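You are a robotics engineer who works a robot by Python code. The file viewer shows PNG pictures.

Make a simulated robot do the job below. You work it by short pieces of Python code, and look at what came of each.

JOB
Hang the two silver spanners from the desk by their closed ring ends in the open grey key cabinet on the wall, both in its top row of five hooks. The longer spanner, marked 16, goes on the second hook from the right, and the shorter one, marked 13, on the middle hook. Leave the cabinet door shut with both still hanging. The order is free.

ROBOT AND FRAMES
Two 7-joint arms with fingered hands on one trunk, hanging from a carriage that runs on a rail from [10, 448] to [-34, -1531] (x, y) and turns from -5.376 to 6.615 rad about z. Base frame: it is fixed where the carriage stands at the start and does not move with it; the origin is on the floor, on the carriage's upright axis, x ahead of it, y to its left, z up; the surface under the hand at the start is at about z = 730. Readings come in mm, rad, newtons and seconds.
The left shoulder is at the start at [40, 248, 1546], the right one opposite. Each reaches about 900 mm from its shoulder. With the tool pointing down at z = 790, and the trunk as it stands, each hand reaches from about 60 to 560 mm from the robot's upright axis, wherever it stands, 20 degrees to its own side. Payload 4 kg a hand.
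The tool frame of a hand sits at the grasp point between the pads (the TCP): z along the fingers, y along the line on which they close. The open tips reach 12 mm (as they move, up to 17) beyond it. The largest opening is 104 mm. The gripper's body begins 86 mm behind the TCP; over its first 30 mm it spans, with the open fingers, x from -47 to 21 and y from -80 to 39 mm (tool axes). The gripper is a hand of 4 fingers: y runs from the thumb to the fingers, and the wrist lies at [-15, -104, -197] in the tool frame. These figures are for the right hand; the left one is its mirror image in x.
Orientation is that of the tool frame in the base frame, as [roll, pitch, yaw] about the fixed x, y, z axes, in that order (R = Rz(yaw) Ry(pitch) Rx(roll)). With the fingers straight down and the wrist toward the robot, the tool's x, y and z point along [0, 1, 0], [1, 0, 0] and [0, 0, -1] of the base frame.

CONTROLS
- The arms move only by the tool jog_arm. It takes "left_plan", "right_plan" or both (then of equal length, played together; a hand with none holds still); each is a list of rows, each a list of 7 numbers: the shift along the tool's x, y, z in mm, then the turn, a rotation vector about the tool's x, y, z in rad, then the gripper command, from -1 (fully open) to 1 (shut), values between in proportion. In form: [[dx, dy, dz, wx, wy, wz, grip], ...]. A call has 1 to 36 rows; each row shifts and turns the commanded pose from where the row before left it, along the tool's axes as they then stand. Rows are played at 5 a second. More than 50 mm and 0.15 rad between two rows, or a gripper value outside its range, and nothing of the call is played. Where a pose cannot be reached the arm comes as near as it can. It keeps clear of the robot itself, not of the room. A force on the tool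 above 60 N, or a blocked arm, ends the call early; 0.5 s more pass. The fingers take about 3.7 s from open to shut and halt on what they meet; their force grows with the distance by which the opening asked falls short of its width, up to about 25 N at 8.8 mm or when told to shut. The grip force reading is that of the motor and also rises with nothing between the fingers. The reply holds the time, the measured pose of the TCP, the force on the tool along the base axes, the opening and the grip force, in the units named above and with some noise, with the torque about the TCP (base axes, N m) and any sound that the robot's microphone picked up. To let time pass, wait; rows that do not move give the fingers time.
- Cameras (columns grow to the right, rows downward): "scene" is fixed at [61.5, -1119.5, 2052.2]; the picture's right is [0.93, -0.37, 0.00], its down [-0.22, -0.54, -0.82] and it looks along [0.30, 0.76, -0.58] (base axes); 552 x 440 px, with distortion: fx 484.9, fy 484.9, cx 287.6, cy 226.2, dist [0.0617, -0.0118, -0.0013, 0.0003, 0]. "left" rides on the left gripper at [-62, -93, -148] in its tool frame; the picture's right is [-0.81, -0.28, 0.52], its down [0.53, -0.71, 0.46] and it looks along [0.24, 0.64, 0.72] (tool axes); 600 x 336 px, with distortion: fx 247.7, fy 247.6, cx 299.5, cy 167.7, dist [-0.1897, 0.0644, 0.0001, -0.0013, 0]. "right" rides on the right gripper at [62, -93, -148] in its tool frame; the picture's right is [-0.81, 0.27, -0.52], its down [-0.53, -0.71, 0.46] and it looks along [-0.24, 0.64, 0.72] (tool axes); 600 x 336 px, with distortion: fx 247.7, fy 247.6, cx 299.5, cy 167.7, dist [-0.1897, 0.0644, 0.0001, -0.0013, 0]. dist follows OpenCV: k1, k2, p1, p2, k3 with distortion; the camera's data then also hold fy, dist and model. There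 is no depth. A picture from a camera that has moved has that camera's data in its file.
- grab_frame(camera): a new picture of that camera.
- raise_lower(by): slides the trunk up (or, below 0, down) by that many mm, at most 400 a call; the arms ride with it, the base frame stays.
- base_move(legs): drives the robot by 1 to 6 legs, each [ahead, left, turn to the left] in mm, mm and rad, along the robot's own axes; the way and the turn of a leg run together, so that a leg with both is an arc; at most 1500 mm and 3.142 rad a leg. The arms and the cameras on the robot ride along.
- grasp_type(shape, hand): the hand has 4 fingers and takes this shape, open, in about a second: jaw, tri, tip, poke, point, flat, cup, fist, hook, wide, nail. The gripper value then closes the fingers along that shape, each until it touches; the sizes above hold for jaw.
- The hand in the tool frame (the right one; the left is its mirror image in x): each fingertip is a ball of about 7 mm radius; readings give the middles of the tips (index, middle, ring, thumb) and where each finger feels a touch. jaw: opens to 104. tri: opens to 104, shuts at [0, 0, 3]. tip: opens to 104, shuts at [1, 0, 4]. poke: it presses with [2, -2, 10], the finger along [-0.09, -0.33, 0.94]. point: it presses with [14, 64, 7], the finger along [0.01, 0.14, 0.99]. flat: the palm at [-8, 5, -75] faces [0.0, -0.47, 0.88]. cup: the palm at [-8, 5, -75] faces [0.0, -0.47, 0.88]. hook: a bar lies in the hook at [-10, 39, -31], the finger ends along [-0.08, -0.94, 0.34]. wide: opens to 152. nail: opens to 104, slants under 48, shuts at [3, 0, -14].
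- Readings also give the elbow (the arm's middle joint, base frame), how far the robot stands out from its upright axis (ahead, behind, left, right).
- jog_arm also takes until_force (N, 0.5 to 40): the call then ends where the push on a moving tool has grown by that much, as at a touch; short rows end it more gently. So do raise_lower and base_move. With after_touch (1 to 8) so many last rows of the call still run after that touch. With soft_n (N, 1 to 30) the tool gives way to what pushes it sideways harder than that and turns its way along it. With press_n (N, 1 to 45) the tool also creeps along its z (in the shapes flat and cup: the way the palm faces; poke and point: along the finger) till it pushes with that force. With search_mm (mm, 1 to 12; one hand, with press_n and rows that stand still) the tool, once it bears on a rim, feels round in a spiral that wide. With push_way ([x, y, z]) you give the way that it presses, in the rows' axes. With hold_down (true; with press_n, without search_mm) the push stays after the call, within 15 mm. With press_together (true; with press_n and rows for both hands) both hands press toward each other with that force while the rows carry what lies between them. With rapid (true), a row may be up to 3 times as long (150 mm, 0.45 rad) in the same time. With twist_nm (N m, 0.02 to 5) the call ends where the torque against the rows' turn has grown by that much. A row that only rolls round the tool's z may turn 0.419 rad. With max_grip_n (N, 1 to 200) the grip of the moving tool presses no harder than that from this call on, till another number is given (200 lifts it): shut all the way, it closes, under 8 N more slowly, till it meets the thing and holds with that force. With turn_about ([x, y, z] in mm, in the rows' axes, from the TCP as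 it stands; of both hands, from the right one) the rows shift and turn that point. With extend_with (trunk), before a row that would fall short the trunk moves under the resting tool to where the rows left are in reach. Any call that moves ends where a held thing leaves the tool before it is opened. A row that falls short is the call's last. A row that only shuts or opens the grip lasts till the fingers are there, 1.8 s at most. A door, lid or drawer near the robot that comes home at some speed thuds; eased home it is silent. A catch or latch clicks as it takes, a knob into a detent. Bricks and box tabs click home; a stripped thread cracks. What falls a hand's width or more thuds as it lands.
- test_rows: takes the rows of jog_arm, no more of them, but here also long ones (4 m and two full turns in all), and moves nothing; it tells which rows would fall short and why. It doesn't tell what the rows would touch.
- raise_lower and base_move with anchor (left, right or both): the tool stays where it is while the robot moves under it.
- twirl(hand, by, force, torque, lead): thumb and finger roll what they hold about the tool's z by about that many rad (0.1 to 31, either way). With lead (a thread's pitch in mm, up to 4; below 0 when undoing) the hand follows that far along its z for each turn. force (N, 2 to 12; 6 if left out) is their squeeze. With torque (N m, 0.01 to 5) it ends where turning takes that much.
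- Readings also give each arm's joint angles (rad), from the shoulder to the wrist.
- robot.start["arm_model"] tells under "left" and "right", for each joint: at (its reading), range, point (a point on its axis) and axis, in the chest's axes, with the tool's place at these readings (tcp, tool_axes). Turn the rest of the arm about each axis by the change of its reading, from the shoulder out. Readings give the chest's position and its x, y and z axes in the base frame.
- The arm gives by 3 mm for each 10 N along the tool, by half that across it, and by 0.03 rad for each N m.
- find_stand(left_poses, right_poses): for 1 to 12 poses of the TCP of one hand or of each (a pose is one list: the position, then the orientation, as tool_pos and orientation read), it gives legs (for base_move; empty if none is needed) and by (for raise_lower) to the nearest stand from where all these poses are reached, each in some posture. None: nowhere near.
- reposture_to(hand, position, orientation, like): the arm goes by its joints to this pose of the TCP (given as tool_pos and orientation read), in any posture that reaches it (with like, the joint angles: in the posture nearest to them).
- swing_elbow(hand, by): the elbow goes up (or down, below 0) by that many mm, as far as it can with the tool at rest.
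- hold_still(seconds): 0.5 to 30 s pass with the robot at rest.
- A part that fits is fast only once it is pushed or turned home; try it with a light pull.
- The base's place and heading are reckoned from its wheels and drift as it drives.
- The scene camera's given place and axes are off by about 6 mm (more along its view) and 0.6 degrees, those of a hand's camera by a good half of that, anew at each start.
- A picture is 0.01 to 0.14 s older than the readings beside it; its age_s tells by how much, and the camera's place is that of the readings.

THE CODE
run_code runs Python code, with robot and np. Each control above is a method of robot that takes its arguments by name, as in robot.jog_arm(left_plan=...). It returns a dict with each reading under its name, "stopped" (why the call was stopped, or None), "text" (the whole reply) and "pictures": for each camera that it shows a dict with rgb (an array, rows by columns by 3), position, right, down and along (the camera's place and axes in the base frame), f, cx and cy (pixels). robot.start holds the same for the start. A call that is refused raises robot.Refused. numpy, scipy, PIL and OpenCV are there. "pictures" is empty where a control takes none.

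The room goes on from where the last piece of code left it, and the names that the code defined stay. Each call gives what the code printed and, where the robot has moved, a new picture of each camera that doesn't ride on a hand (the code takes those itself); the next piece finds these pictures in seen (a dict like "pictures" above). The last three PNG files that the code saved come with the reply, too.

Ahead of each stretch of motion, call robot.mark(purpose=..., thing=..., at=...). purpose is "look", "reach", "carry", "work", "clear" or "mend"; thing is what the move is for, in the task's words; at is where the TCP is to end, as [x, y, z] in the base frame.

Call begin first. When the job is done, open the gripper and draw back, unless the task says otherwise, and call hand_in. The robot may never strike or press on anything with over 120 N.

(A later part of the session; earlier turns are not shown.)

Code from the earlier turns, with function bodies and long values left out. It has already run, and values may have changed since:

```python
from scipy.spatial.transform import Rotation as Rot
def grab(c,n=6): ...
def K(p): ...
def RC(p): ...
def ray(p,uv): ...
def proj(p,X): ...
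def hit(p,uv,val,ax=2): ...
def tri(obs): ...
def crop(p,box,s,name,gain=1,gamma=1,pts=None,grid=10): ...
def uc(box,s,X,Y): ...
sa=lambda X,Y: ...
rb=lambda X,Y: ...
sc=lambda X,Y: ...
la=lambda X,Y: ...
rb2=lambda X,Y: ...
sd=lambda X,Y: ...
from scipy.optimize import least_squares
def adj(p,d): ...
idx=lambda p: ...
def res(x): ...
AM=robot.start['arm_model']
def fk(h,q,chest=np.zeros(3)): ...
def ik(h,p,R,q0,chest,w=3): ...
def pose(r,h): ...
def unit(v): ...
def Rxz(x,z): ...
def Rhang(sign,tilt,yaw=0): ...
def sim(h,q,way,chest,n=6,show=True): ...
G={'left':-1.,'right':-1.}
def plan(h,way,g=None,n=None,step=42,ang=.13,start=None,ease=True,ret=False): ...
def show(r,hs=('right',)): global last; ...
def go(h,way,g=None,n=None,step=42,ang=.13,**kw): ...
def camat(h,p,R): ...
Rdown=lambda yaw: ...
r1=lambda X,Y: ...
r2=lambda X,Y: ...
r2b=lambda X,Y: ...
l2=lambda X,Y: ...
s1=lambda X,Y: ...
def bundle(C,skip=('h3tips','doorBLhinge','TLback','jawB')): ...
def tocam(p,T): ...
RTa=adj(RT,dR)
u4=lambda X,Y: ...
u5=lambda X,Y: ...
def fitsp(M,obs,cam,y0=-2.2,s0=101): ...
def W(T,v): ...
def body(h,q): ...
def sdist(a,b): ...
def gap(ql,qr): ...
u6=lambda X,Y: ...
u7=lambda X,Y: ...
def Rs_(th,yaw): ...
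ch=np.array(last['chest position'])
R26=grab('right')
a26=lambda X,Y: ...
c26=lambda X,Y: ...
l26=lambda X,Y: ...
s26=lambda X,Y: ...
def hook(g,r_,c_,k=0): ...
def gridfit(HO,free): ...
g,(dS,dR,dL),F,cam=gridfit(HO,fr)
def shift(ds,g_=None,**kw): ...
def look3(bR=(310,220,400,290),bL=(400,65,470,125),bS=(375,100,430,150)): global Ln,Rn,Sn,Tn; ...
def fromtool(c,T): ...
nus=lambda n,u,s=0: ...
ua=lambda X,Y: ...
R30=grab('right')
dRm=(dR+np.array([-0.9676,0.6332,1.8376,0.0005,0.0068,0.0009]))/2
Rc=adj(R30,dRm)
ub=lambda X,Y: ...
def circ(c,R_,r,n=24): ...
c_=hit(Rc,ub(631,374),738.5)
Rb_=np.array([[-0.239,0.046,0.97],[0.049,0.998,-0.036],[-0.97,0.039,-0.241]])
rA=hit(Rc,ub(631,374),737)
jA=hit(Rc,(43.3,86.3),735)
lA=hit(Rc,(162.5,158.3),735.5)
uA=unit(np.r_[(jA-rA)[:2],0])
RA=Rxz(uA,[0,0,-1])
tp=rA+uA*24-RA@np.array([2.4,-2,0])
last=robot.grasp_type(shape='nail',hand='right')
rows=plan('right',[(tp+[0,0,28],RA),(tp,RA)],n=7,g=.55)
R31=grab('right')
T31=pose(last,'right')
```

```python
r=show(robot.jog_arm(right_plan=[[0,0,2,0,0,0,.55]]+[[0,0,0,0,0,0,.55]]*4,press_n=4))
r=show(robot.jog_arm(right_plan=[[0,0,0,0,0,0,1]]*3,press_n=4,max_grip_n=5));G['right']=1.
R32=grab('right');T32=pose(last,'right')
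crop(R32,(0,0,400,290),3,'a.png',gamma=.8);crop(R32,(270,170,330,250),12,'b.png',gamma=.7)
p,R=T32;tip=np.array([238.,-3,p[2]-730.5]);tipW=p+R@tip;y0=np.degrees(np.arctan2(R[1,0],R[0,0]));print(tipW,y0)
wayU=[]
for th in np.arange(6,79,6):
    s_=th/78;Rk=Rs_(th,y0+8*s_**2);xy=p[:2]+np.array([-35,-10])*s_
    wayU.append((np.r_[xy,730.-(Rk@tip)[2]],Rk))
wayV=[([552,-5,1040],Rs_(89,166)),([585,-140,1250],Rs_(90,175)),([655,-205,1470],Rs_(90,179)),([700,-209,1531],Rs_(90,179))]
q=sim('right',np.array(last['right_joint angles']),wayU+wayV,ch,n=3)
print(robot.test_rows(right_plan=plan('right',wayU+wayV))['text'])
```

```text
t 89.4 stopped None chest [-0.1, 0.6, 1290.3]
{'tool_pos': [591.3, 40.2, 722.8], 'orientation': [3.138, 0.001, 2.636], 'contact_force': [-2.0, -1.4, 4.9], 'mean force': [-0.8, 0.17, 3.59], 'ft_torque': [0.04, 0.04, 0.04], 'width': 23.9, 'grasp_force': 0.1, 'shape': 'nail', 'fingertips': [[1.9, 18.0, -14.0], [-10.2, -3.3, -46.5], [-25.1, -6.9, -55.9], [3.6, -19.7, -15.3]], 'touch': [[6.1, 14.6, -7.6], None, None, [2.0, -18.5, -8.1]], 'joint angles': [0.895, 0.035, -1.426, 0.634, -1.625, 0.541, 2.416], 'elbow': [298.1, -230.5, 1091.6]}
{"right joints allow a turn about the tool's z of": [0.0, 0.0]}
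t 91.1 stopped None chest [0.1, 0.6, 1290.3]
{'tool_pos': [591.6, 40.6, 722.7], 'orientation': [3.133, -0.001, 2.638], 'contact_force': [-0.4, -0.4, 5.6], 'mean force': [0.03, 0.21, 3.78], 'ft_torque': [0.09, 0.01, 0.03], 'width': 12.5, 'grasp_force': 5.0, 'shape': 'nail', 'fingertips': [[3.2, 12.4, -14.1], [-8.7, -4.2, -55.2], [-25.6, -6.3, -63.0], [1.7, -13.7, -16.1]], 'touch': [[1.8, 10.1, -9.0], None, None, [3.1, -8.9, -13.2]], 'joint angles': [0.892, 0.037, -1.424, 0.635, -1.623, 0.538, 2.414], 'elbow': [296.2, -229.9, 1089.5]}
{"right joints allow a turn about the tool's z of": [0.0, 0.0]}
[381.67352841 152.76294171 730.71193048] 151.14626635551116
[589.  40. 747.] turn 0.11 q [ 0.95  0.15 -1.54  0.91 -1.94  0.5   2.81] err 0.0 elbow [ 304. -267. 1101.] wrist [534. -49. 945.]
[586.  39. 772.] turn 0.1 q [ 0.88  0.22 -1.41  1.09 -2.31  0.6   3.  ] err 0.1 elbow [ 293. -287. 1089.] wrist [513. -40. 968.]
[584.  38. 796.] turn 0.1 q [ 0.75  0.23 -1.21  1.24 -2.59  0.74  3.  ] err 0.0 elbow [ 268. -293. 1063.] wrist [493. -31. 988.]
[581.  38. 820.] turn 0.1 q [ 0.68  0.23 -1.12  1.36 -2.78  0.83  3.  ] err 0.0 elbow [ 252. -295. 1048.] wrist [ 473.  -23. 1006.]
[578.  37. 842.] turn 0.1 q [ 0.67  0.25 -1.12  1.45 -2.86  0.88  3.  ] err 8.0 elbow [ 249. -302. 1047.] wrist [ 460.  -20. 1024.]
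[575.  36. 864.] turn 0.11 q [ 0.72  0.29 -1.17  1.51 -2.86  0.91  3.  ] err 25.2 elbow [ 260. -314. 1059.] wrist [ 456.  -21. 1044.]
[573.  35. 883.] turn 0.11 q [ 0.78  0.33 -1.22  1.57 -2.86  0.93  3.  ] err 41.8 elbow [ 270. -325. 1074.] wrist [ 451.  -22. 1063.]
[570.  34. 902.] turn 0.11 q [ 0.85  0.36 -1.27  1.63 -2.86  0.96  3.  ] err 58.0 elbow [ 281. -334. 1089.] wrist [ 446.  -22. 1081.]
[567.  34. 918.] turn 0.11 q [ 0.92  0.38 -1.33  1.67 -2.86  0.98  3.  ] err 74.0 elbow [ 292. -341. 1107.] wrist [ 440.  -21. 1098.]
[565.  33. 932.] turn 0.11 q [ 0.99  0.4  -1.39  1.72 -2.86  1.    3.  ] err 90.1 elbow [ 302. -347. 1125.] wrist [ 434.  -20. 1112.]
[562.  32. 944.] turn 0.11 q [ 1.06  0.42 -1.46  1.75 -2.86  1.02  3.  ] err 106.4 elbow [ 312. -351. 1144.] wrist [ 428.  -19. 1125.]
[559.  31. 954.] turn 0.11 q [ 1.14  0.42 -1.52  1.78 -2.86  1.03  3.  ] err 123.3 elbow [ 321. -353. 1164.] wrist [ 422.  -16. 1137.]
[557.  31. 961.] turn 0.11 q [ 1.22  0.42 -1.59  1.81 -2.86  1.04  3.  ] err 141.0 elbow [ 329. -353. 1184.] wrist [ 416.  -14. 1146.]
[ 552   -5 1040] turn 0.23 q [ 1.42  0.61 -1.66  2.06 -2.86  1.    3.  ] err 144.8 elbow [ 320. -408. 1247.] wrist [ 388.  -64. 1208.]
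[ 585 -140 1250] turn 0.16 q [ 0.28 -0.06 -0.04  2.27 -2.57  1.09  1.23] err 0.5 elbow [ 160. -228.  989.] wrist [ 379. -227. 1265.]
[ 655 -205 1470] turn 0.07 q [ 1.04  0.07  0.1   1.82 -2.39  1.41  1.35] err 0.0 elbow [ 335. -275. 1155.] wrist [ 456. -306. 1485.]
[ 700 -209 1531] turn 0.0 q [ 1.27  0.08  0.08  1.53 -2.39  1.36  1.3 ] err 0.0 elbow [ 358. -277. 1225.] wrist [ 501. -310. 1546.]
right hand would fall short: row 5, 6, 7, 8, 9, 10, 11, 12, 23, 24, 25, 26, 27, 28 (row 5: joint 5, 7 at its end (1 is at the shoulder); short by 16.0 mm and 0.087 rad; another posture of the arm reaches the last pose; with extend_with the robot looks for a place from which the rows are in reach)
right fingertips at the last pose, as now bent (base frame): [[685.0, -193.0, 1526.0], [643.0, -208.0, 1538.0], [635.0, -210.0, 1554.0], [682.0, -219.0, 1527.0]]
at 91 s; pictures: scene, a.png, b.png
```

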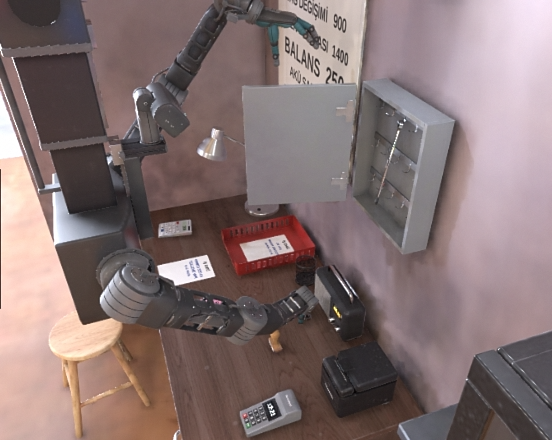

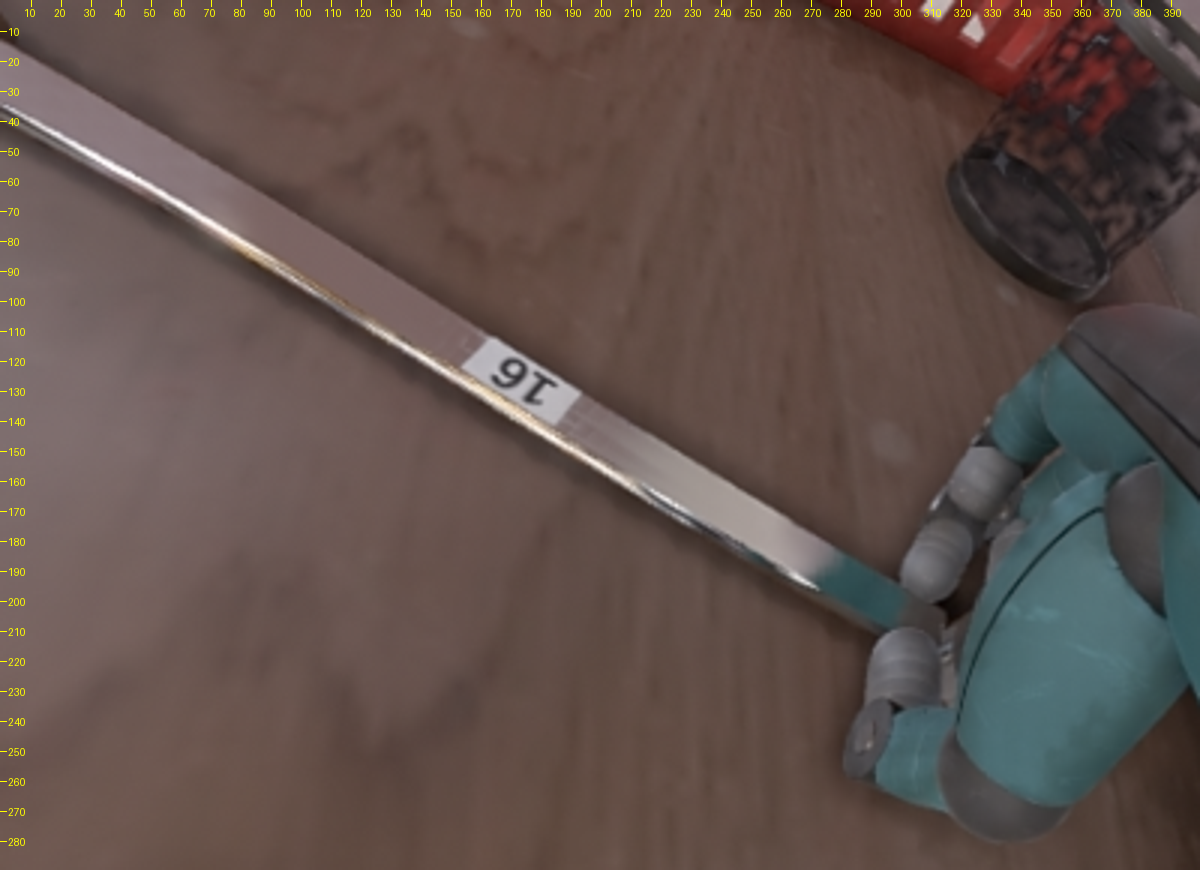

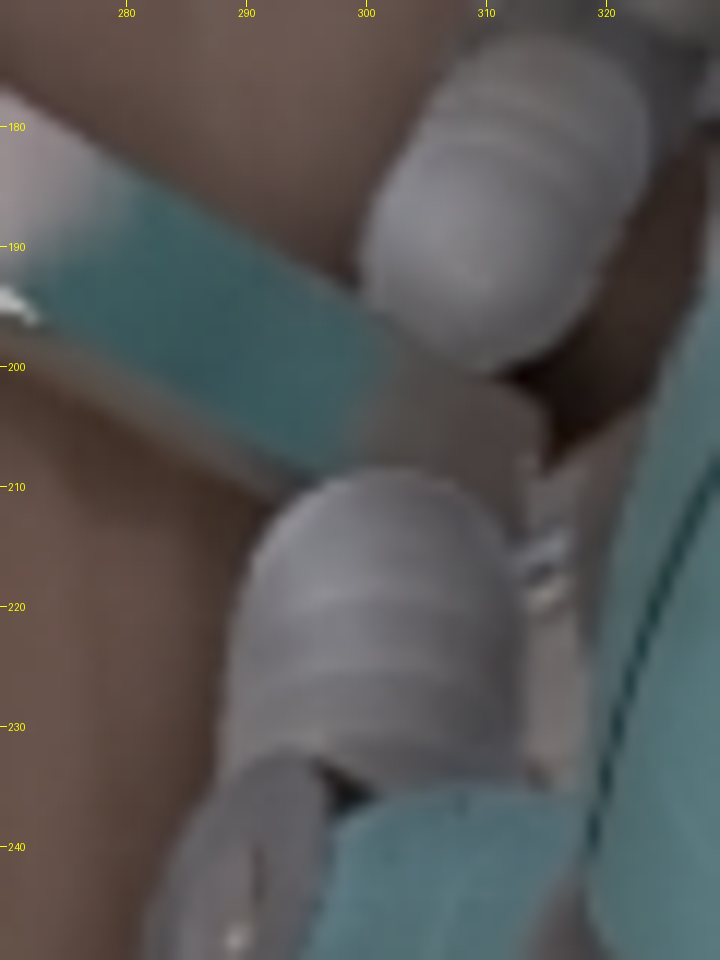

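```python
import copy,time
AMw=copy.deepcopy(AM['right']);AMw['range'][4]=[-7,7];AMw['range'][6]=[-7,7];AM['wide']=AMw
qn=np.array(last['right_joint angles'])
def ikq(p,R,q0,chest,q3=None):
    def f(q):
        pp,RR,_=fk('wide',q,chest);return np.r_[pp-p,300*Rot.from_matrix(RR@R.T).as_rotvec(),30*(q[2]-q3),.3*(q-q0)]
    s=least_squares(f,q0,method='lm');return s.x,np.linalg.norm(s.fun[:6])
def trailer(dxy,lag=0,N=8,thm=76):
    p,R=T32;j=tipW[:2].copy();out=[]
    for i,th in enumerate(np.linspace(0,thm,N*10+1)[1:]):
        s_=th/thm;xy=p[:2]+np.array(dxy(s_));d=unit(j-xy);rad=238*np.cos(np.radians(th))+5*np.sin(np.radians(th));j=xy+d*rad
        yw=np.degrees(np.arctan2(d[1],d[0]))%360;z=730-(Rs_(th,yw)@tip)[2]
        if i%10==9:out.append((np.r_[xy,z],Rs_(th-lag*s_,yw),th,yw,j))
    return out
for dx,dy in[(0,0),(0,-120),(-150,80),(-180,0),(-60,100),(-100,-100)]:
    for q3 in(-.7,-1.4,-2.1):
        q=qn.copy();o_=[]
        for i,(p_,R_,th,yw,j) in enumerate(trailer(lambda s:(dx*s,dy*s))):
            q,er=ikq(p_,R_,q,ch,qn[2]+(q3-qn[2])*min(1,(i+1)/3));o_.append('%.1f/%.1f/%.1f%s'%(q[4],q[5],q[6],'!' if er>2 else ''))
        print(dx,dy,q3,'yaw',round(yw),' '.join(o_),'q2',round(q[1],2))
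```

```text
0 0 -0.7 yaw 152 -2.3/0.7/2.8 -2.7/0.8/2.8 -3.0/0.9/2.6 -3.2/0.9/2.6 -3.4/0.9/2.6 -3.6/0.9/2.6 -3.8/0.8/2.6 -4.1/0.7/2.7 q2 -0.11
0 0 -1.4 yaw 152 -2.2/0.6/2.9 -2.5/0.7/3.1 -2.8/0.8/3.3 -3.0/0.9/3.3 -3.2/1.0/3.3 -3.4/1.1/3.3 -3.5/1.1/3.3 -3.7/1.1/3.2 q2 0.24
0 0 -2.1 yaw 152 -2.0/0.5/3.0 -2.4/0.5/3.5 -2.7/0.6/3.9 -2.8/0.8/4.0 -2.9/1.0/4.0 -3.0/1.1/3.9 -3.2/1.2/3.9 -3.3/1.3/3.8 q2 0.13
0 -120 -0.7 yaw 121 -2.3/0.7/2.8 -2.8/0.8/2.9 -3.1/1.0/2.8 -3.4/1.0/2.9 -3.6/1.1/2.9 -3.8/1.1/2.9 -4.1/1.1/2.9 -4.3/1.1/3.0 q2 -0.08
0 -120 -1.4 yaw 121 -2.2/0.6/3.0 -2.6/0.7/3.3 -2.9/0.9/3.4 -3.1/1.1/3.5 -3.2/1.2/3.5 -3.4/1.4/3.5 -3.5/1.5/3.4 -3.7/1.6/3.4 q2 0.25
0 -120 -2.1 yaw 121 -2.1/0.5/3.1 -2.6/0.6/3.7 -2.7/0.7/4.0 -2.8/1.0/4.1 -2.9/1.2/4.1 -2.9/1.4/4.0 -3.0/1.6/4.0 -3.0/1.7/3.9 q2 0.14
-150 80 -0.7 yaw 152 -2.4/0.7/2.8 -2.8/0.9/2.9 -3.2/1.0/2.6 -3.4/1.0/2.6 -3.7/0.9/2.5 -4.0/0.8/2.4 -4.3/0.6/2.5 -4.8/0.4/2.8 q2 -0.51
-150 80 -1.4 yaw 152 -2.3/0.6/3.0 -2.7/0.7/3.3 -2.9/0.9/3.4 -3.1/1.1/3.4 -3.4/1.2/3.3 -3.6/1.3/3.2 -3.8/1.3/3.1 -4.1/1.3/3.1 q2 0.04
-150 80 -2.1 yaw 152 -2.2/0.5/3.1 -2.6/0.6/3.7 -2.8/0.8/4.0 -2.9/1.0/4.0 -2.9/1.2/4.0 -3.0/1.4/4.0 -3.1/1.6/3.9 -3.3/1.7/3.7 q2 -0.12
-180 0 -0.7 yaw 103 -2.4/0.7/2.9 -2.9/0.9/3.0 -3.3/1.0/2.8 -3.7/1.1/2.8 -4.0/1.0/2.8 -4.5/1.0/2.9 -4.9/1.0/3.1 -5.1/1.4/3.2 q2 -0.63
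-180 0 -1.4 yaw 103 -2.3/0.6/3.1 -2.8/0.8/3.4 -3.0/1.0/3.5 -3.2/1.3/3.5 -3.5/1.5/3.5 -3.7/1.7/3.4 -3.9/1.9/3.3 -4.0/2.1/3.3 q2 -0.22
-180 0 -2.1 yaw 103 -2.3/0.5/3.2 -2.7/0.7/3.8 -2.8/0.9/4.2 -2.8/1.2/4.2 -2.8/1.5/4.2 -2.8/1.8/4.2 -2.7/2.0/4.1 -2.6/2.2/4.1 q2 -0.35
-60 100 -0.7 yaw 181 -2.3/0.7/2.7 -2.7/0.8/2.7 -3.0/0.9/2.5 -3.2/0.9/2.4 -3.3/0.9/2.3 -3.4/0.7/2.2 -3.4/0.6/2.0 -3.2/0.4/1.7 q2 -0.11
-60 100 -1.4 yaw 181 -2.2/0.6/2.8 -2.5/0.7/3.1 -2.8/0.8/3.2 -3.0/0.9/3.2 -3.2/0.9/3.2 -3.3/0.9/3.1 -3.5/0.9/3.1 -3.7/0.7/3.1 q2 0.27
-60 100 -2.1 yaw 181 -2.0/0.5/3.0 -2.4/0.5/3.5 -2.7/0.6/3.9 -2.8/0.7/3.9 -3.0/0.9/3.9 -3.1/1.0/3.9 -3.3/1.0/3.8 -3.6/1.0/3.8 q2 0.15
-100 -100 -0.7 yaw 102 -2.4/0.7/2.9 -2.9/0.9/3.0 -3.3/1.0/2.9 -3.6/1.1/2.9 -3.9/1.2/2.9 -4.2/1.2/3.0 -4.5/1.3/3.0 -4.7/1.4/3.1 q2 -0.31
-100 -100 -1.4 yaw 102 -2.3/0.6/3.1 -2.7/0.8/3.4 -3.0/1.0/3.6 -3.2/1.3/3.6 -3.3/1.5/3.6 -3.5/1.7/3.5 -3.7/1.9/3.4 -3.8/2.0/3.4 q2 0.06
-100 -100 -2.1 yaw 102 -2.2/0.5/3.2 -2.7/0.7/3.8 -2.8/0.9/4.2 -2.8/1.2/4.2 -2.8/1.4/4.2 -2.8/1.7/4.2 -2.8/1.9/4.1 -2.7/2.1/4.1 q2 -0.06
at 91 s; pictures: none, as the robot has not moved
```

```python
for by,bz in[(150,0),(250,0),(350,0),(0,-200),(200,-150)]:
  for dx,dy,lag in[(-20,30,0),(-40,90,12)]:
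    for q3 in(-.9,-1.4):
        c2=ch+[by*.022,by,bz];q=qn.copy();o_=[]
        for s_ in(.33,.66,1):q,er=ikq(*T32,q,ch+(c2-ch)*s_,qn[2])
        for i,(p_,R_,th,yw,j) in enumerate(trailer(lambda s:(dx*s,dy*s),lag)):
            q,er=ikq(p_,R_,q,c2,qn[2]+(q3-qn[2])*min(1,(i+1)/3));o_.append('%.1f/%.1f/%.1f%s'%(q[4],q[5],q[6],'!' if er>2 else ''))
        print(by,bz,dx,dy,q3,'yaw',round(yw),' '.join(o_),'q2',round(q[1],2))
```

```text
150 0 -20 30 -0.9 yaw 159 -2.0/0.6/2.6 -2.4/0.7/2.7 -2.7/0.8/2.7 -2.9/0.8/2.8 -3.1/0.8/2.8 -3.3/0.8/2.8 -3.5/0.8/2.9 -3.8/0.7/2.9 q2 0.52
150 0 -20 30 -1.4 yaw 159 -1.9/0.5/2.6 -2.3/0.6/3.0 -2.7/0.7/3.1 -2.9/0.8/3.3 -3.1/0.8/3.3 -3.3/0.9/3.3 -3.5/0.9/3.3 -3.7/0.9/3.3 q2 0.68
150 0 -40 90 -0.9 yaw 180 -1.9/0.6/2.5 -2.3/0.7/2.6 -2.5/0.8/2.6 -2.7/0.9/2.6 -2.8/0.9/2.6 -2.9/0.8/2.6 -3.0/0.7/2.5 -3.0/0.6/2.4 q2 0.57
150 0 -40 90 -1.4 yaw 180 -1.9/0.5/2.6 -2.2/0.6/2.8 -2.5/0.6/3.0 -2.7/0.7/3.1 -2.8/0.7/3.1 -3.0/0.8/3.1 -3.1/0.7/3.1 -3.3/0.6/3.0 q2 0.73
250 0 -20 30 -0.9 yaw 159 -1.7/0.6/2.3 -2.1/0.6/2.5 -2.4/0.7/2.6 -2.7/0.7/2.8 -3.0/0.7/2.9 -3.2/0.7/3.0 -3.5/0.7/3.0 -3.8/0.6/3.1 q2 0.84
250 0 -20 30 -1.4 yaw 159 -1.6/0.5/2.3 -2.1/0.5/2.7 -2.5/0.5/3.0 -2.8/0.6/3.2 -3.1/0.7/3.3 -3.3/0.7/3.4 -3.6/0.8/3.4 -3.8/0.8/3.5 q2 0.96
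250 0 -40 90 -0.9 yaw 180 -1.7/0.6/2.3 -2.0/0.6/2.4 -2.3/0.7/2.5 -2.4/0.7/2.6 -2.6/0.7/2.6 -2.7/0.6/2.6 -2.9/0.6/2.6 -2.9/0.4/2.5 q2 0.89
250 0 -40 90 -1.4 yaw 180 -1.6/0.5/2.3 -1.9/0.5/2.5 -2.2/0.5/2.8 -2.5/0.5/2.9 -2.7/0.6/3.0 -2.9/0.6/3.1 -3.1/0.5/3.1 -3.3/0.4/3.2 q2 1.01
350 0 -20 30 -0.9 yaw 159 -1.4/0.6/1.9 -1.8/0.5/2.2 -2.1/0.5/2.4 -2.4/0.5/2.6 -2.8/0.5/2.9 -3.2/0.5/3.1 -3.6/0.5/3.3 -3.9/0.5/3.5 q2 1.12
350 0 -20 30 -1.4 yaw 159 -1.2/0.5/1.9 -1.6/0.4/2.2 -2.1/0.4/2.6 -2.6/0.4/3.0 -3.0/0.4/3.3 -3.4/0.5/3.5 -3.7/0.6/3.6 -4.0/0.6/3.8 q2 1.2
350 0 -40 90 -0.9 yaw 180 -1.3/0.6/1.9 -1.7/0.6/2.1 -1.9/0.6/2.2 -2.1/0.5/2.3 -2.3/0.5/2.4 -2.5/0.4/2.5 -2.7/0.3/2.6 -2.7/0.1/2.4 q2 1.17
350 0 -40 90 -1.4 yaw 180 -1.2/0.6/1.9 -1.5/0.5/2.1 -1.8/0.4/2.3 -2.2/0.4/2.6 -2.5/0.4/2.8 -2.8/0.3/3.0 -3.1/0.3/3.1 -3.7/0.1/3.6 q2 1.24
0 -200 -20 30 -0.9 yaw 159 -2.2/1.0/3.1 -2.4/1.2/3.0 -2.7/1.3/2.9 -2.9/1.4/2.8 -3.1/1.4/2.8 -3.2/1.4/2.7 -3.4/1.3/2.5 -3.5/1.2/2.4 q2 0.01
0 -200 -20 30 -1.4 yaw 159 -2.1/0.9/3.1 -2.3/1.0/3.2 -2.4/1.1/3.3 -2.6/1.2/3.3 -2.7/1.3/3.3 -2.9/1.3/3.2 -3.1/1.4/3.1 -3.2/1.3/3.1 q2 0.28
0 -200 -40 90 -0.9 yaw 180 -2.1/1.0/3.0 -2.4/1.2/3.0 -2.6/1.3/2.8 -2.7/1.3/2.8 -2.8/1.4/2.7 -2.9/1.3/2.6 -3.0/1.3/2.5 -3.0/1.1/2.4 q2 0.07
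0 -200 -40 90 -1.4 yaw 180 -2.0/0.9/3.1 -2.2/1.0/3.2 -2.3/1.0/3.2 -2.4/1.1/3.2 -2.5/1.1/3.2 -2.6/1.1/3.1 -2.7/1.1/3.1 -2.8/1.0/3.0 q2 0.32
200 -150 -20 30 -0.9 yaw 159 -1.9/0.8/2.7 -2.2/0.9/2.8 -2.4/1.0/2.8 -2.6/1.0/2.8 -2.7/1.1/2.9 -2.9/1.1/2.8 -3.1/1.0/2.8 -3.3/1.0/2.8 q2 0.79
200 -150 -20 30 -1.4 yaw 159 -1.8/0.7/2.7 -2.1/0.8/2.9 -2.3/0.8/3.1 -2.5/0.9/3.1 -2.7/0.9/3.2 -2.9/1.0/3.2 -3.1/1.0/3.2 -3.3/1.0/3.2 q2 0.93
200 -150 -40 90 -0.9 yaw 180 -1.8/0.8/2.7 -2.1/0.9/2.7 -2.3/1.0/2.7 -2.4/1.1/2.7 -2.5/1.1/2.7 -2.6/1.0/2.7 -2.6/0.9/2.6 -2.7/0.8/2.5 q2 0.83
200 -150 -40 90 -1.4 yaw 180 -1.8/0.7/2.7 -2.0/0.8/2.8 -2.2/0.8/2.9 -2.3/0.8/3.0 -2.4/0.9/3.0 -2.6/0.9/3.0 -2.7/0.8/3.0 -2.8/0.7/2.9 q2 0.96
at 91 s; pictures: none, as the robot has not moved
```

```python
p1=np.array([535,32,845.]);p2=np.array([548,34,825.])
q1=sim('right',qn,[(T32[0]+[0,0,30],RA),(p1,RA)],ch)
qf=q1+[0,0,0,0,np.pi,-2*q1[5],-np.pi];q2,er=ik('right',p2,RA,qf,ch);print(q2.round(2),er)
for s_ in np.linspace(0,1,9):
    p_,R_,pts=fk('right',q1+(q2-q1)*s_,ch);c=np.array([p_+R_@np.array([x,y,z]) for x in(-47,24) for y in(-55,55) for z in(-100,-30)]+[p_]);print(p_.round(),'maxx',c[:,0].max().round(),'minz',c[:,2].min().round())
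q=sim('right',q2,[(T32[0],RA)]+wayU[1::2]+wayV+[([757,-210,1522],Rs_(80,179))],ch,n=4)
```

```text
[592.  41. 753.] turn 0.01 q [ 0.95  0.12 -1.48  0.81 -1.71  0.57  2.61] err 0.0 elbow [ 306. -257. 1102.] wrist [554. -58. 950.]
[535.  32. 845.] turn 0.0 q [ 0.82  0.37 -1.22  1.43 -2.17  0.86  3.  ] err 0.1 elbow [ 276. -338. 1086.] wrist [ 497.  -67. 1042.]
[ 0.82  0.32 -1.22  1.32  1.   -0.82 -0.21] 0.012244821279972323
[535.  32. 845.] maxx 603.0 minz 845.0
[523.  90. 881.] maxx 584.0 minz 881.0
[537. 126. 929.] maxx 592.0 minz 923.0
[574. 135. 966.] maxx 623.0 minz 948.0
[619. 118. 976.] maxx 662.0 minz 954.0
[650.  87. 953.] maxx 693.0 minz 936.0
[650.  57. 905.] maxx 701.0 minz 902.0
[613.  38. 856.] maxx 675.0 minz 856.0
[548.  34. 825.] maxx 616.0 minz 825.0
[592.  41. 723.] turn 0.0 q [ 0.81  0.01 -1.15  0.63  1.26 -0.63 -0.74] err 0.1 elbow [ 283. -223. 1076.] wrist [554. -58. 920.]
[586.  39. 772.] turn 0.21 q [ 0.78  0.19 -1.23  1.09  0.76 -0.67 -0.25] err 0.0 elbow [ 275. -281. 1068.] wrist [513. -40. 968.]
[581.  38. 820.] turn 0.21 q [ 0.75  0.26 -1.23  1.36  0.4  -0.8  -0.05] err 0.0 elbow [ 267. -304. 1063.] wrist [ 473.  -23. 1006.]
[575.  36. 864.] turn 0.21 q [ 0.74  0.3  -1.25  1.54  0.14 -0.92  0.03] err 0.0 elbow [ 261. -315. 1061.] wrist [ 435.  -10. 1032.]
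[570.  34. 902.] turn 0.21 q [ 0.73  0.32 -1.29  1.66 -0.09 -1.01  0.06] err 0.0 elbow [ 258. -322. 1060.] wrist [ 402.   -0. 1045.]
[565.  33. 932.] turn 0.21 q [ 0.73  0.34 -1.35  1.73 -0.3  -1.06  0.06] err 0.0 elbow [ 255. -328. 1059.] wrist [ 373.    4. 1044.]
[559.  31. 954.] turn 0.21 q [ 0.72  0.36 -1.41  1.76 -0.53 -1.07  0.07] err 0.0 elbow [ 251. -334. 1058.] wrist [ 350.    3. 1029.]
[ 552   -5 1040] turn 0.33 q [ 0.78  0.58 -1.45  1.99 -0.73 -0.98  0.04] err 0.0 elbow [ 246. -399. 1089.] wrist [ 336.  -59. 1058.]
[ 585 -140 1250] turn 0.16 q [ 1.23  1.13 -1.29  2.27 -0.02 -0.56 -0.13] err 0.0 elbow [ 198. -529. 1244.] wrist [ 379. -227. 1265.]
[ 655 -205 1470] turn 0.07 q [ 1.9   1.08 -1.44  1.82  1.38 -0.4  -1.14] err 0.1 elbow [ 208. -520. 1353.] wrist [ 456. -306. 1485.]
[ 700 -209 1531] turn 0.0 q [ 1.93  0.91 -1.37  1.53  1.65 -0.49 -1.44] err 0.0 elbow [ 246. -485. 1376.] wrist [ 501. -310. 1546.]
[ 757 -210 1522] turn 0.17 q [ 1.92  0.7  -1.33  1.17  1.83 -0.68 -1.62] err 0.0 elbow [ 287. -435. 1390.] wrist [ 564. -311. 1571.]
at 91 s; pictures: none, as the robot has not moved
```

```python
p1=np.array([505,30,845.]);p2=np.array([510,38,845.]);R1_=Rs_(-4,160)
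t=robot.test_rows(right_plan=plan('right',[(T32[0]+[-4,0,28],RA),(p1,R1_)]))['text'];print(t)
assert 'every row' in t
robot.mark(purpose='mend',thing='longer spanner, marked 16',at=p2.tolist())
last=robot.jog_arm(right_plan=[[0,0,0,0,0,0,.55]]);G['right']=.55
go('right',[(T32[0]+[-4,0,28],RA),(p1,R1_)],step=35)
q1=np.array(last['right_joint angles']);qf=q1+[0,0,0,0,np.pi,-2*q1[5],-np.pi];q2,er=ik('right',p2,RA,qf,ch);print(q2.round(2),er)
for s_ in np.linspace(0,1,9):
    p_,R_,pts=fk('right',q1+(q2-q1)*s_,ch);c=np.array([p_+R_@np.array([x,y,z]) for x in(-47,24) for y in(-55,55) for z in(-100,-30)]+[p_]);print(p_.round(),'maxx',c[:,0].max().round(),'minz',c[:,2].min().round())
```

```text
every row is in reach
right fingertips at the last pose, as now bent (base frame): [[506.0, 43.0, 856.0], [514.0, 23.0, 897.0], [529.0, 15.0, 903.0], [498.0, 18.0, 858.0]]
t 94.1 stopped None chest [-0.1, 0.5, 1290.2]
{'tool_pos': [504.1, 29.5, 842.4], 'orientation': [-3.14, -0.07, 2.788], 'contact_force': [-0.2, 0.7, 0.5], 'ft_torque': [-0.01, -0.03, -0.02], 'width': 24.4, 'grasp_force': 0.1, 'shape': 'nail', 'fingertips': [[2.7, 18.9, -14.5], [-9.4, -4.5, -46.8], [-25.7, -6.8, -55.6], [2.3, -19.9, -14.6]], 'joint angles': [1.023, 0.44, -1.517, 1.447, -1.815, 0.717, 2.873], 'elbow': [300.5, -356.9, 1134.1]}
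{"right joints allow a turn about the tool's z of": [0.0, -1.396]}
[ 0.99  0.43 -1.49  1.52  1.   -0.74  0.08] 0.05027275301803103
[504.  30. 841.] maxx 574.0 minz 841.0
[495.  81. 877.] maxx 558.0 minz 877.0
[507. 114. 918.] maxx 564.0 minz 914.0
[536. 127. 949.] maxx 590.0 minz 937.0
[570. 121. 958.] maxx 621.0 minz 945.0
[593. 101. 943.] maxx 645.0 minz 934.0
[594.  75. 910.] maxx 650.0 minz 910.0
[565.  53. 872.] maxx 628.0 minz 872.0
[510.  38. 845.] maxx 578.0 minz 845.0
at 94 s; pictures: scene
```

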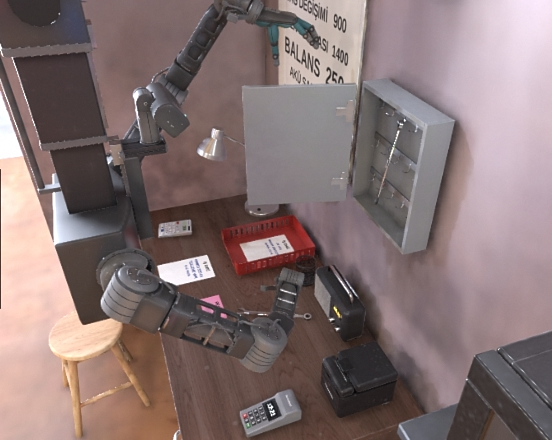

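```python
r=show(robot.reposture_to(hand='right',position=p2.tolist(),orientation=Rot.from_matrix(RA).as_euler('xyz').tolist(),like=q2.tolist()))
assert last['right_joint angles'][5]<0
tp=np.array([590.3,40.8,729.5])
robot.mark(purpose='reach',thing='longer spanner, marked 16',at=tp.tolist())
go('right',[(tp+[-6,0,36],RA),(tp+[0,0,3],RA)],step=26)
R33=grab('right');T33=pose(last,'right')
crop(R33,(110,70,430,310),4,'a.png',gamma=.8,pts=proj(RTa,[[x,-1,T33[0][2]-736] for x in range(-20,130,20)]))
```

```text
t 98.5 stopped None chest [-0.7, 0.2, 1291.4]
{'tool_pos': [510.9, 38.8, 845.6], 'orientation': [-3.141, 0.001, 2.63], 'contact_force': [-0.4, -0.8, 0.1], 'ft_torque': [0.0, -0.03, 0.0], 'width': 24.4, 'grasp_force': 0.2, 'shape': 'nail', 'fingertips': [[2.7, 18.9, -14.5], [-9.4, -4.5, -46.8], [-25.7, -6.8, -55.6], [2.3, -19.9, -14.6]], 'joint angles': [1.011, 0.433, -1.52, 1.524, 0.997, -0.726, 0.106], 'elbow': [301.6, -356.9, 1128.7]}
t 100.3 stopped None chest [-0.6, 0.2, 1291.4]
{'tool_pos': [589.1, 39.7, 732.3], 'orientation': [-3.137, -0.001, 2.638], 'contact_force': [0.0, -0.6, 0.5], 'ft_torque': [-0.01, 0.02, 0.03], 'width': 24.4, 'grasp_force': 0.0, 'shape': 'nail', 'fingertips': [[2.7, 18.9, -14.5], [-9.4, -4.5, -46.8], [-25.7, -6.8, -55.6], [2.3, -19.9, -14.6]], 'joint angles': [0.897, 0.079, -1.417, 0.724, 1.435, -0.564, -0.634], 'elbow': [296.2, -244.3, 1092.8]}
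{"right joints allow a turn about the tool's z of": [0.0, -0.175]}
at 100 s; pictures: scene, a.png
```

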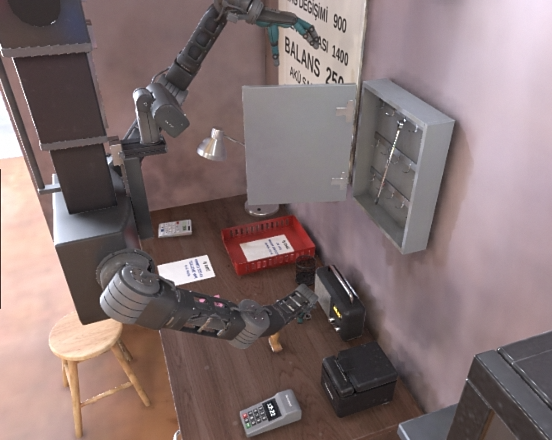

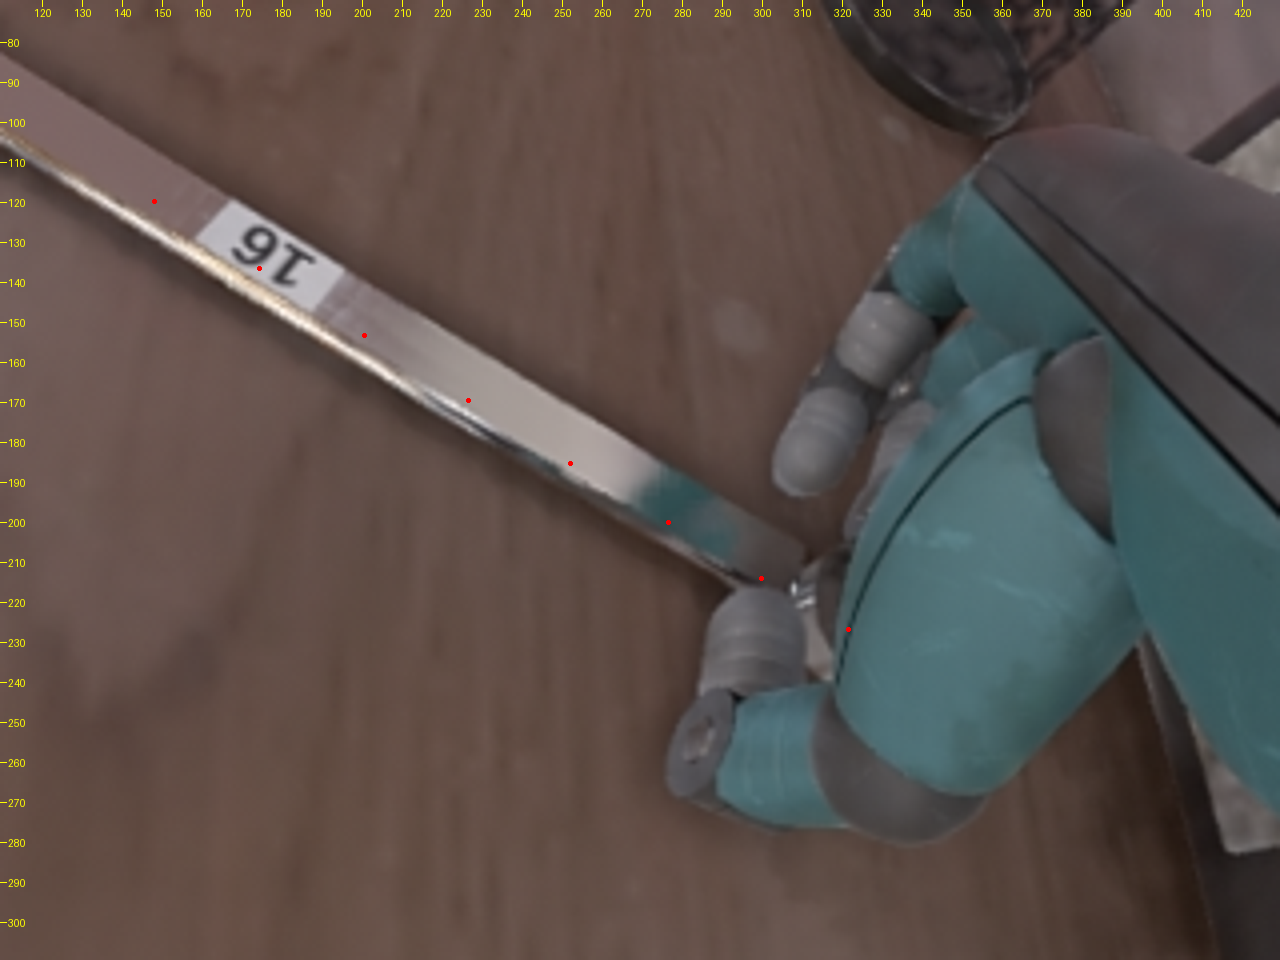

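```python
r=show(robot.jog_arm(right_plan=[[-1,3,3,0,0,0,.55],[0,0,3.5,0,0,0,.55]]+[[0,0,0,0,0,0,.55]]*4,press_n=4))
r=show(robot.jog_arm(right_plan=[[0,0,0,0,0,0,1]]*3,press_n=4,max_grip_n=5));G['right']=1.
R32=grab('right');T32=pose(last,'right')
p,R=T32;tip=np.array([236.,-3,p[2]-730.5]);tipW=p+R@tip;y0=np.degrees(np.arctan2(R[1,0],R[0,0]))
wayU=[]
for th in np.arange(6,79,6):
    s_=th/78;Rk=Rs_(th,y0);xy=p[:2]+RA[:2,0]*25*s_
    wayU.append((np.r_[xy,730.+2.5*np.cos(np.radians(th))-(Rk@tip)[2]],Rk))
robot.mark(purpose='carry',thing='longer spanner, marked 16',at=[755,-210,1522])
assert last['right_grasp_force']>3.5 and last['right_width']>6
go('right',wayU[:2],step=9)
R34=grab('right');T34=pose(last,'right')
crop(R34,(110,70,430,310),4,'a.png',gamma=.8);crop(R32,(270,170,330,250),12,'b.png',gamma=.7);crop(R34,(270,170,330,250),12,'c.png',gamma=.7)
```

```text
t 101.8 stopped None chest [-0.3, 0.2, 1291.5]
{'tool_pos': [592.6, 43.0, 721.8], 'orientation': [-3.141, 0.002, 2.64], 'contact_force': [-0.9, -0.7, 5.7], 'mean force': [-0.46, -0.06, 4.24], 'ft_torque': [0.04, 0.0, 0.03], 'width': 22.8, 'grasp_force': 0.0, 'shape': 'nail', 'fingertips': [[2.7, 18.9, -14.4], [-9.4, -4.5, -46.8], [-25.7, -6.8, -55.6], [1.1, -19.7, -14.7]], 'touch': [[5.6, 15.5, -7.6], None, None, [1.2, -18.7, -7.4]], 'joint angles': [0.883, 0.023, -1.382, 0.62, 1.477, -0.56, -0.733], 'elbow': [295.5, -226.3, 1089.6]}
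{"right joints allow a turn about the tool's z of": [0.0, 0.0]}
t 103.5 stopped None chest [-0.4, 0.2, 1291.5]
{'tool_pos': [591.5, 42.7, 723.3], 'orientation': [3.138, 0.002, 2.639], 'contact_force': [-0.9, -0.3, 5.3], 'mean force': [-0.01, 0.27, 4.28], 'ft_torque': [0.04, 0.03, 0.02], 'width': 11.5, 'grasp_force': 4.5, 'shape': 'nail', 'fingertips': [[3.0, 12.3, -13.7], [-9.3, -3.6, -54.5], [-25.1, -7.5, -62.3], [3.2, -13.6, -14.7]], 'touch': [[2.6, 8.9, -9.4], None, None, [3.4, -8.8, -13.2]], 'joint angles': [0.881, 0.03, -1.381, 0.632, 1.475, -0.557, -0.73], 'elbow': [293.6, -225.3, 1086.8]}
{"right joints allow a turn about the tool's z of": [0.0, 0.0]}
t 105.3 stopped None chest [-0.7, 0.2, 1291.4]
{'tool_pos': [588.7, 43.8, 771.3], 'orientation': [-3.14, 0.203, 2.635], 'contact_force': [-0.1, -0.8, 0.5], 'ft_torque': [0.01, -0.01, 0.0], 'width': 10.7, 'grasp_force': 5.2, 'shape': 'nail', 'fingertips': [[3.0, 12.3, -13.7], [-7.6, -3.6, -56.1], [-25.4, -5.1, -64.2], [3.2, -13.6, -14.7]], 'touch': [[1.1, 6.2, -10.4], None, None, [2.5, -9.7, -12.7]], 'joint angles': [0.97, 0.204, -1.562, 1.072, 0.899, -0.545, -0.047], 'elbow': [308.3, -281.3, 1107.4]}
{"right joints allow a turn about the tool's z of": [1.745, -0.873]}
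at 105 s; pictures: scene, a.png, b.png, c.png
```

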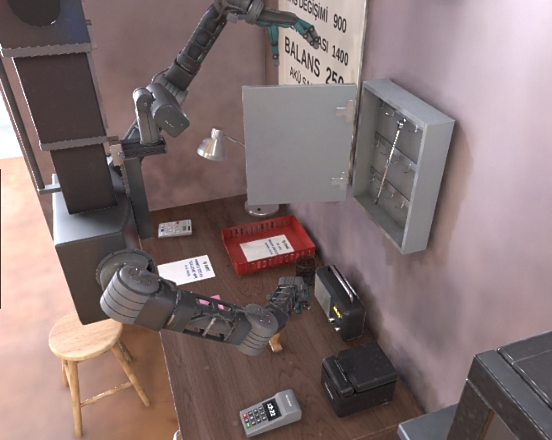

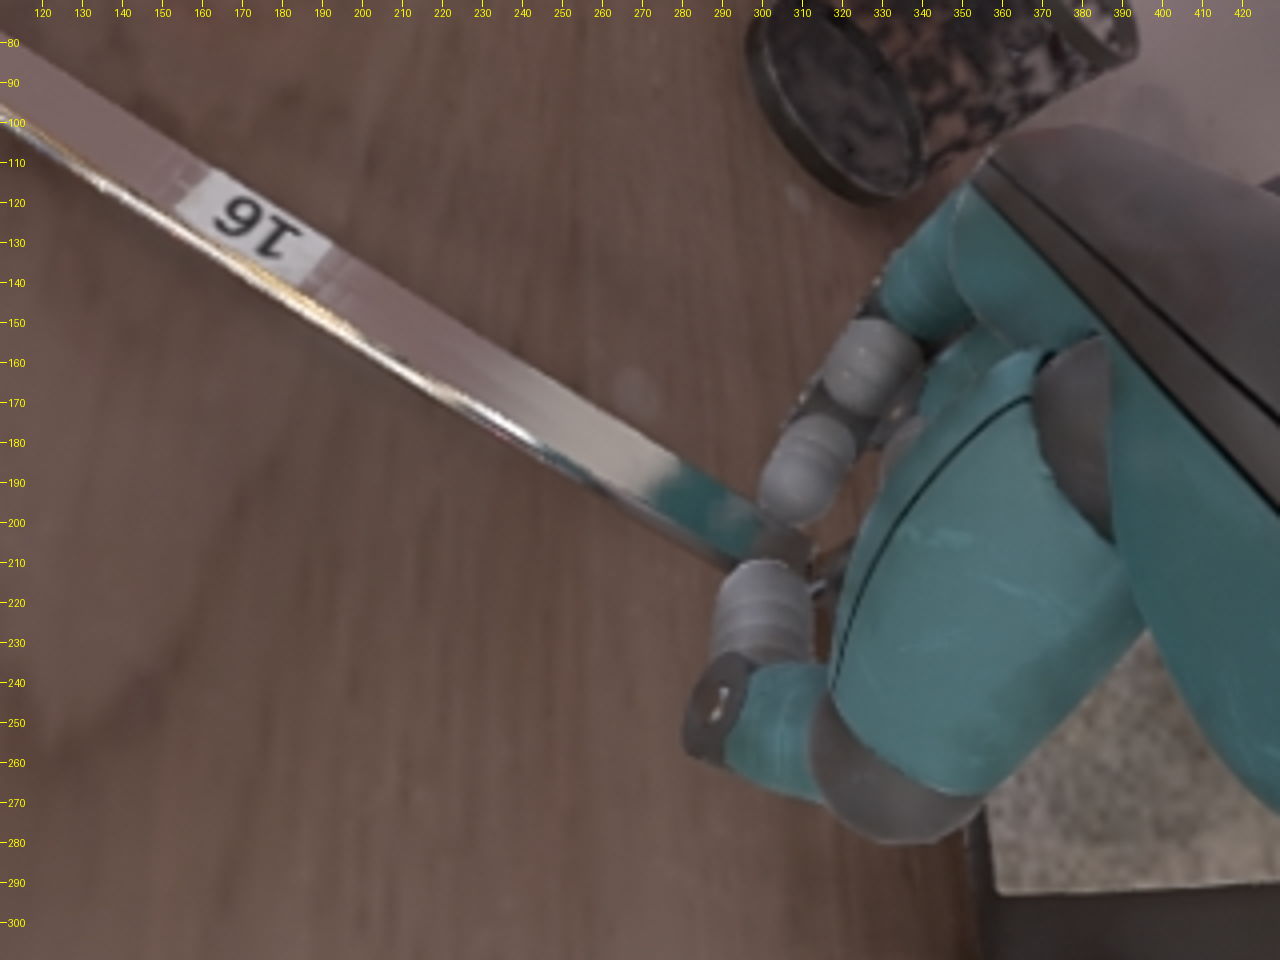

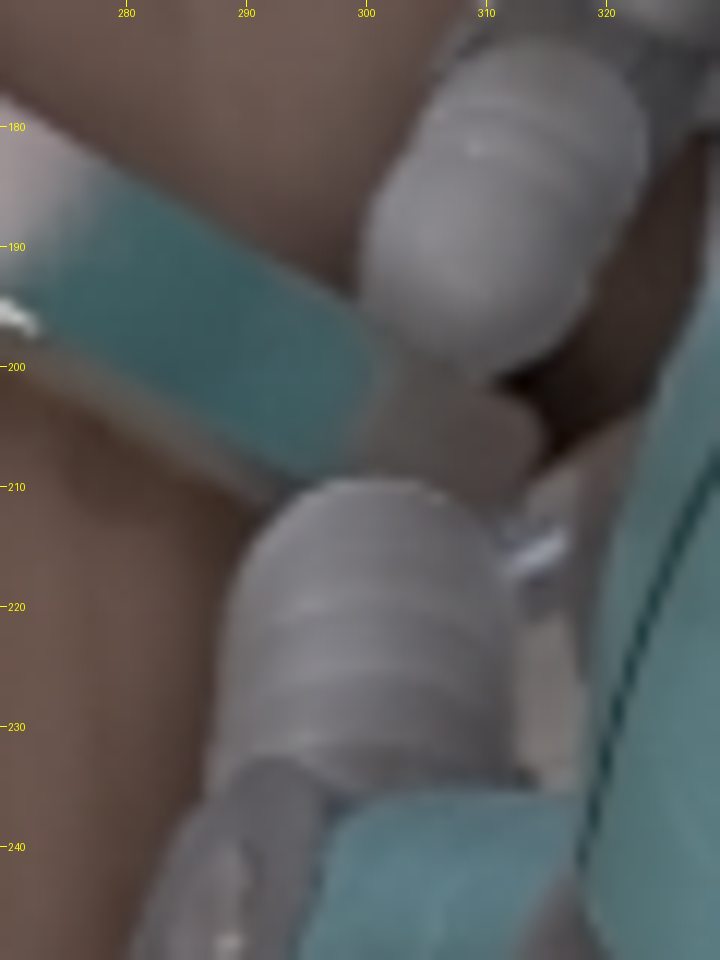

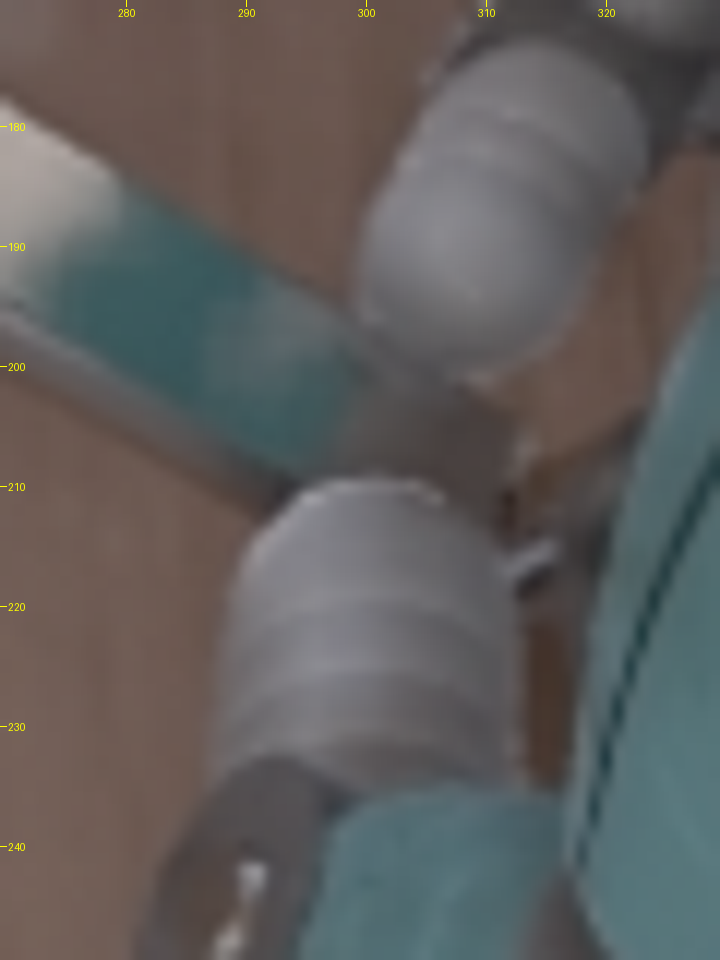

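```python
jw=wayU[-1][0]+wayU[-1][1]@tip
ex=[(jw+[0,0,dz]-Rs_(th,y0)@tip,Rs_(th,y0)) for th,dz in[(84,0),(89,6)]]
ex.append((ex[-1][0]+[0,-2,22],Rs_(90,y0+2)))
go('right',wayU[2:]+ex,step=20,ang=.085)
R35=grab('right');crop(R35,(0,0,400,290),3,'a.png',gamma=.8);crop(R35,(270,170,330,250),12,'b.png',gamma=.7)
wayV=[([545,0,1090],Rs_(90,162)),([590,-140,1270],Rs_(90,173)),([660,-203,1470],Rs_(90,179)),([712,-209,1531],Rs_(90,179))]
print(robot.test_rows(right_plan=plan('right',wayV,step=34))['text'])
q=sim('right',np.array(last['right_joint angles']),wayV,ch,n=6)
```

```text
t 109.5 stopped None chest [-0.6, -0.0, 1291.2]
{'tool_pos': [528.3, 73.2, 993.1], 'orientation': [-1.404, 1.567, -1.867], 'contact_force': [0.3, 0.0, -1.4], 'ft_torque': [0.01, -0.01, 0.0], 'width': 9.7, 'grasp_force': 4.7, 'shape': 'nail', 'fingertips': [[3.4, 10.8, -13.1], [-7.6, -3.6, -56.1], [-25.4, -5.1, -64.2], [1.8, -13.9, -15.3]], 'touch': [[-0.5, 6.2, -7.7], None, None, [2.3, -9.6, -12.7]], 'joint angles': [1.045, 0.147, -1.861, 1.669, -0.593, -1.501, 0.267], 'elbow': [314.2, -266.7, 1118.5]}
{"right joints allow a turn about the tool's z of": [1.571, -2.094]}
every row is in reach
right fingertips at the last pose, as now bent (base frame): [[697.0, -197.0, 1529.0], [653.0, -211.0, 1540.0], [646.0, -212.0, 1557.0], [695.0, -222.0, 1530.0]]
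[ 545    0 1090] turn 0.15 q [ 1.25  0.51 -1.82  2.07 -0.5  -1.31  0.22] err 0.0 elbow [ 320. -381. 1191.] wrist [ 325.  -38. 1105.]
[ 590 -140 1270] turn 0.19 q [ 1.68  1.12 -1.71  2.27 -0.07 -0.62  0.1 ] err 0.0 elbow [ 208. -526. 1305.] wrist [ 381. -220. 1285.]
[ 660 -203 1470] turn 0.1 q [ 2.63  0.92 -2.38  1.81  0.85 -0.01 -0.27] err 0.1 elbow [ 163. -492. 1467.] wrist [ 461. -304. 1485.]
[ 712 -209 1531] turn 0.0 q [ 2.7   0.63 -2.57  1.48  0.84  0.23 -0.02] err 0.0 elbow [ 180. -426. 1525.] wrist [ 513. -310. 1546.]
at 109 s; pictures: scene, a.png, b.png
```

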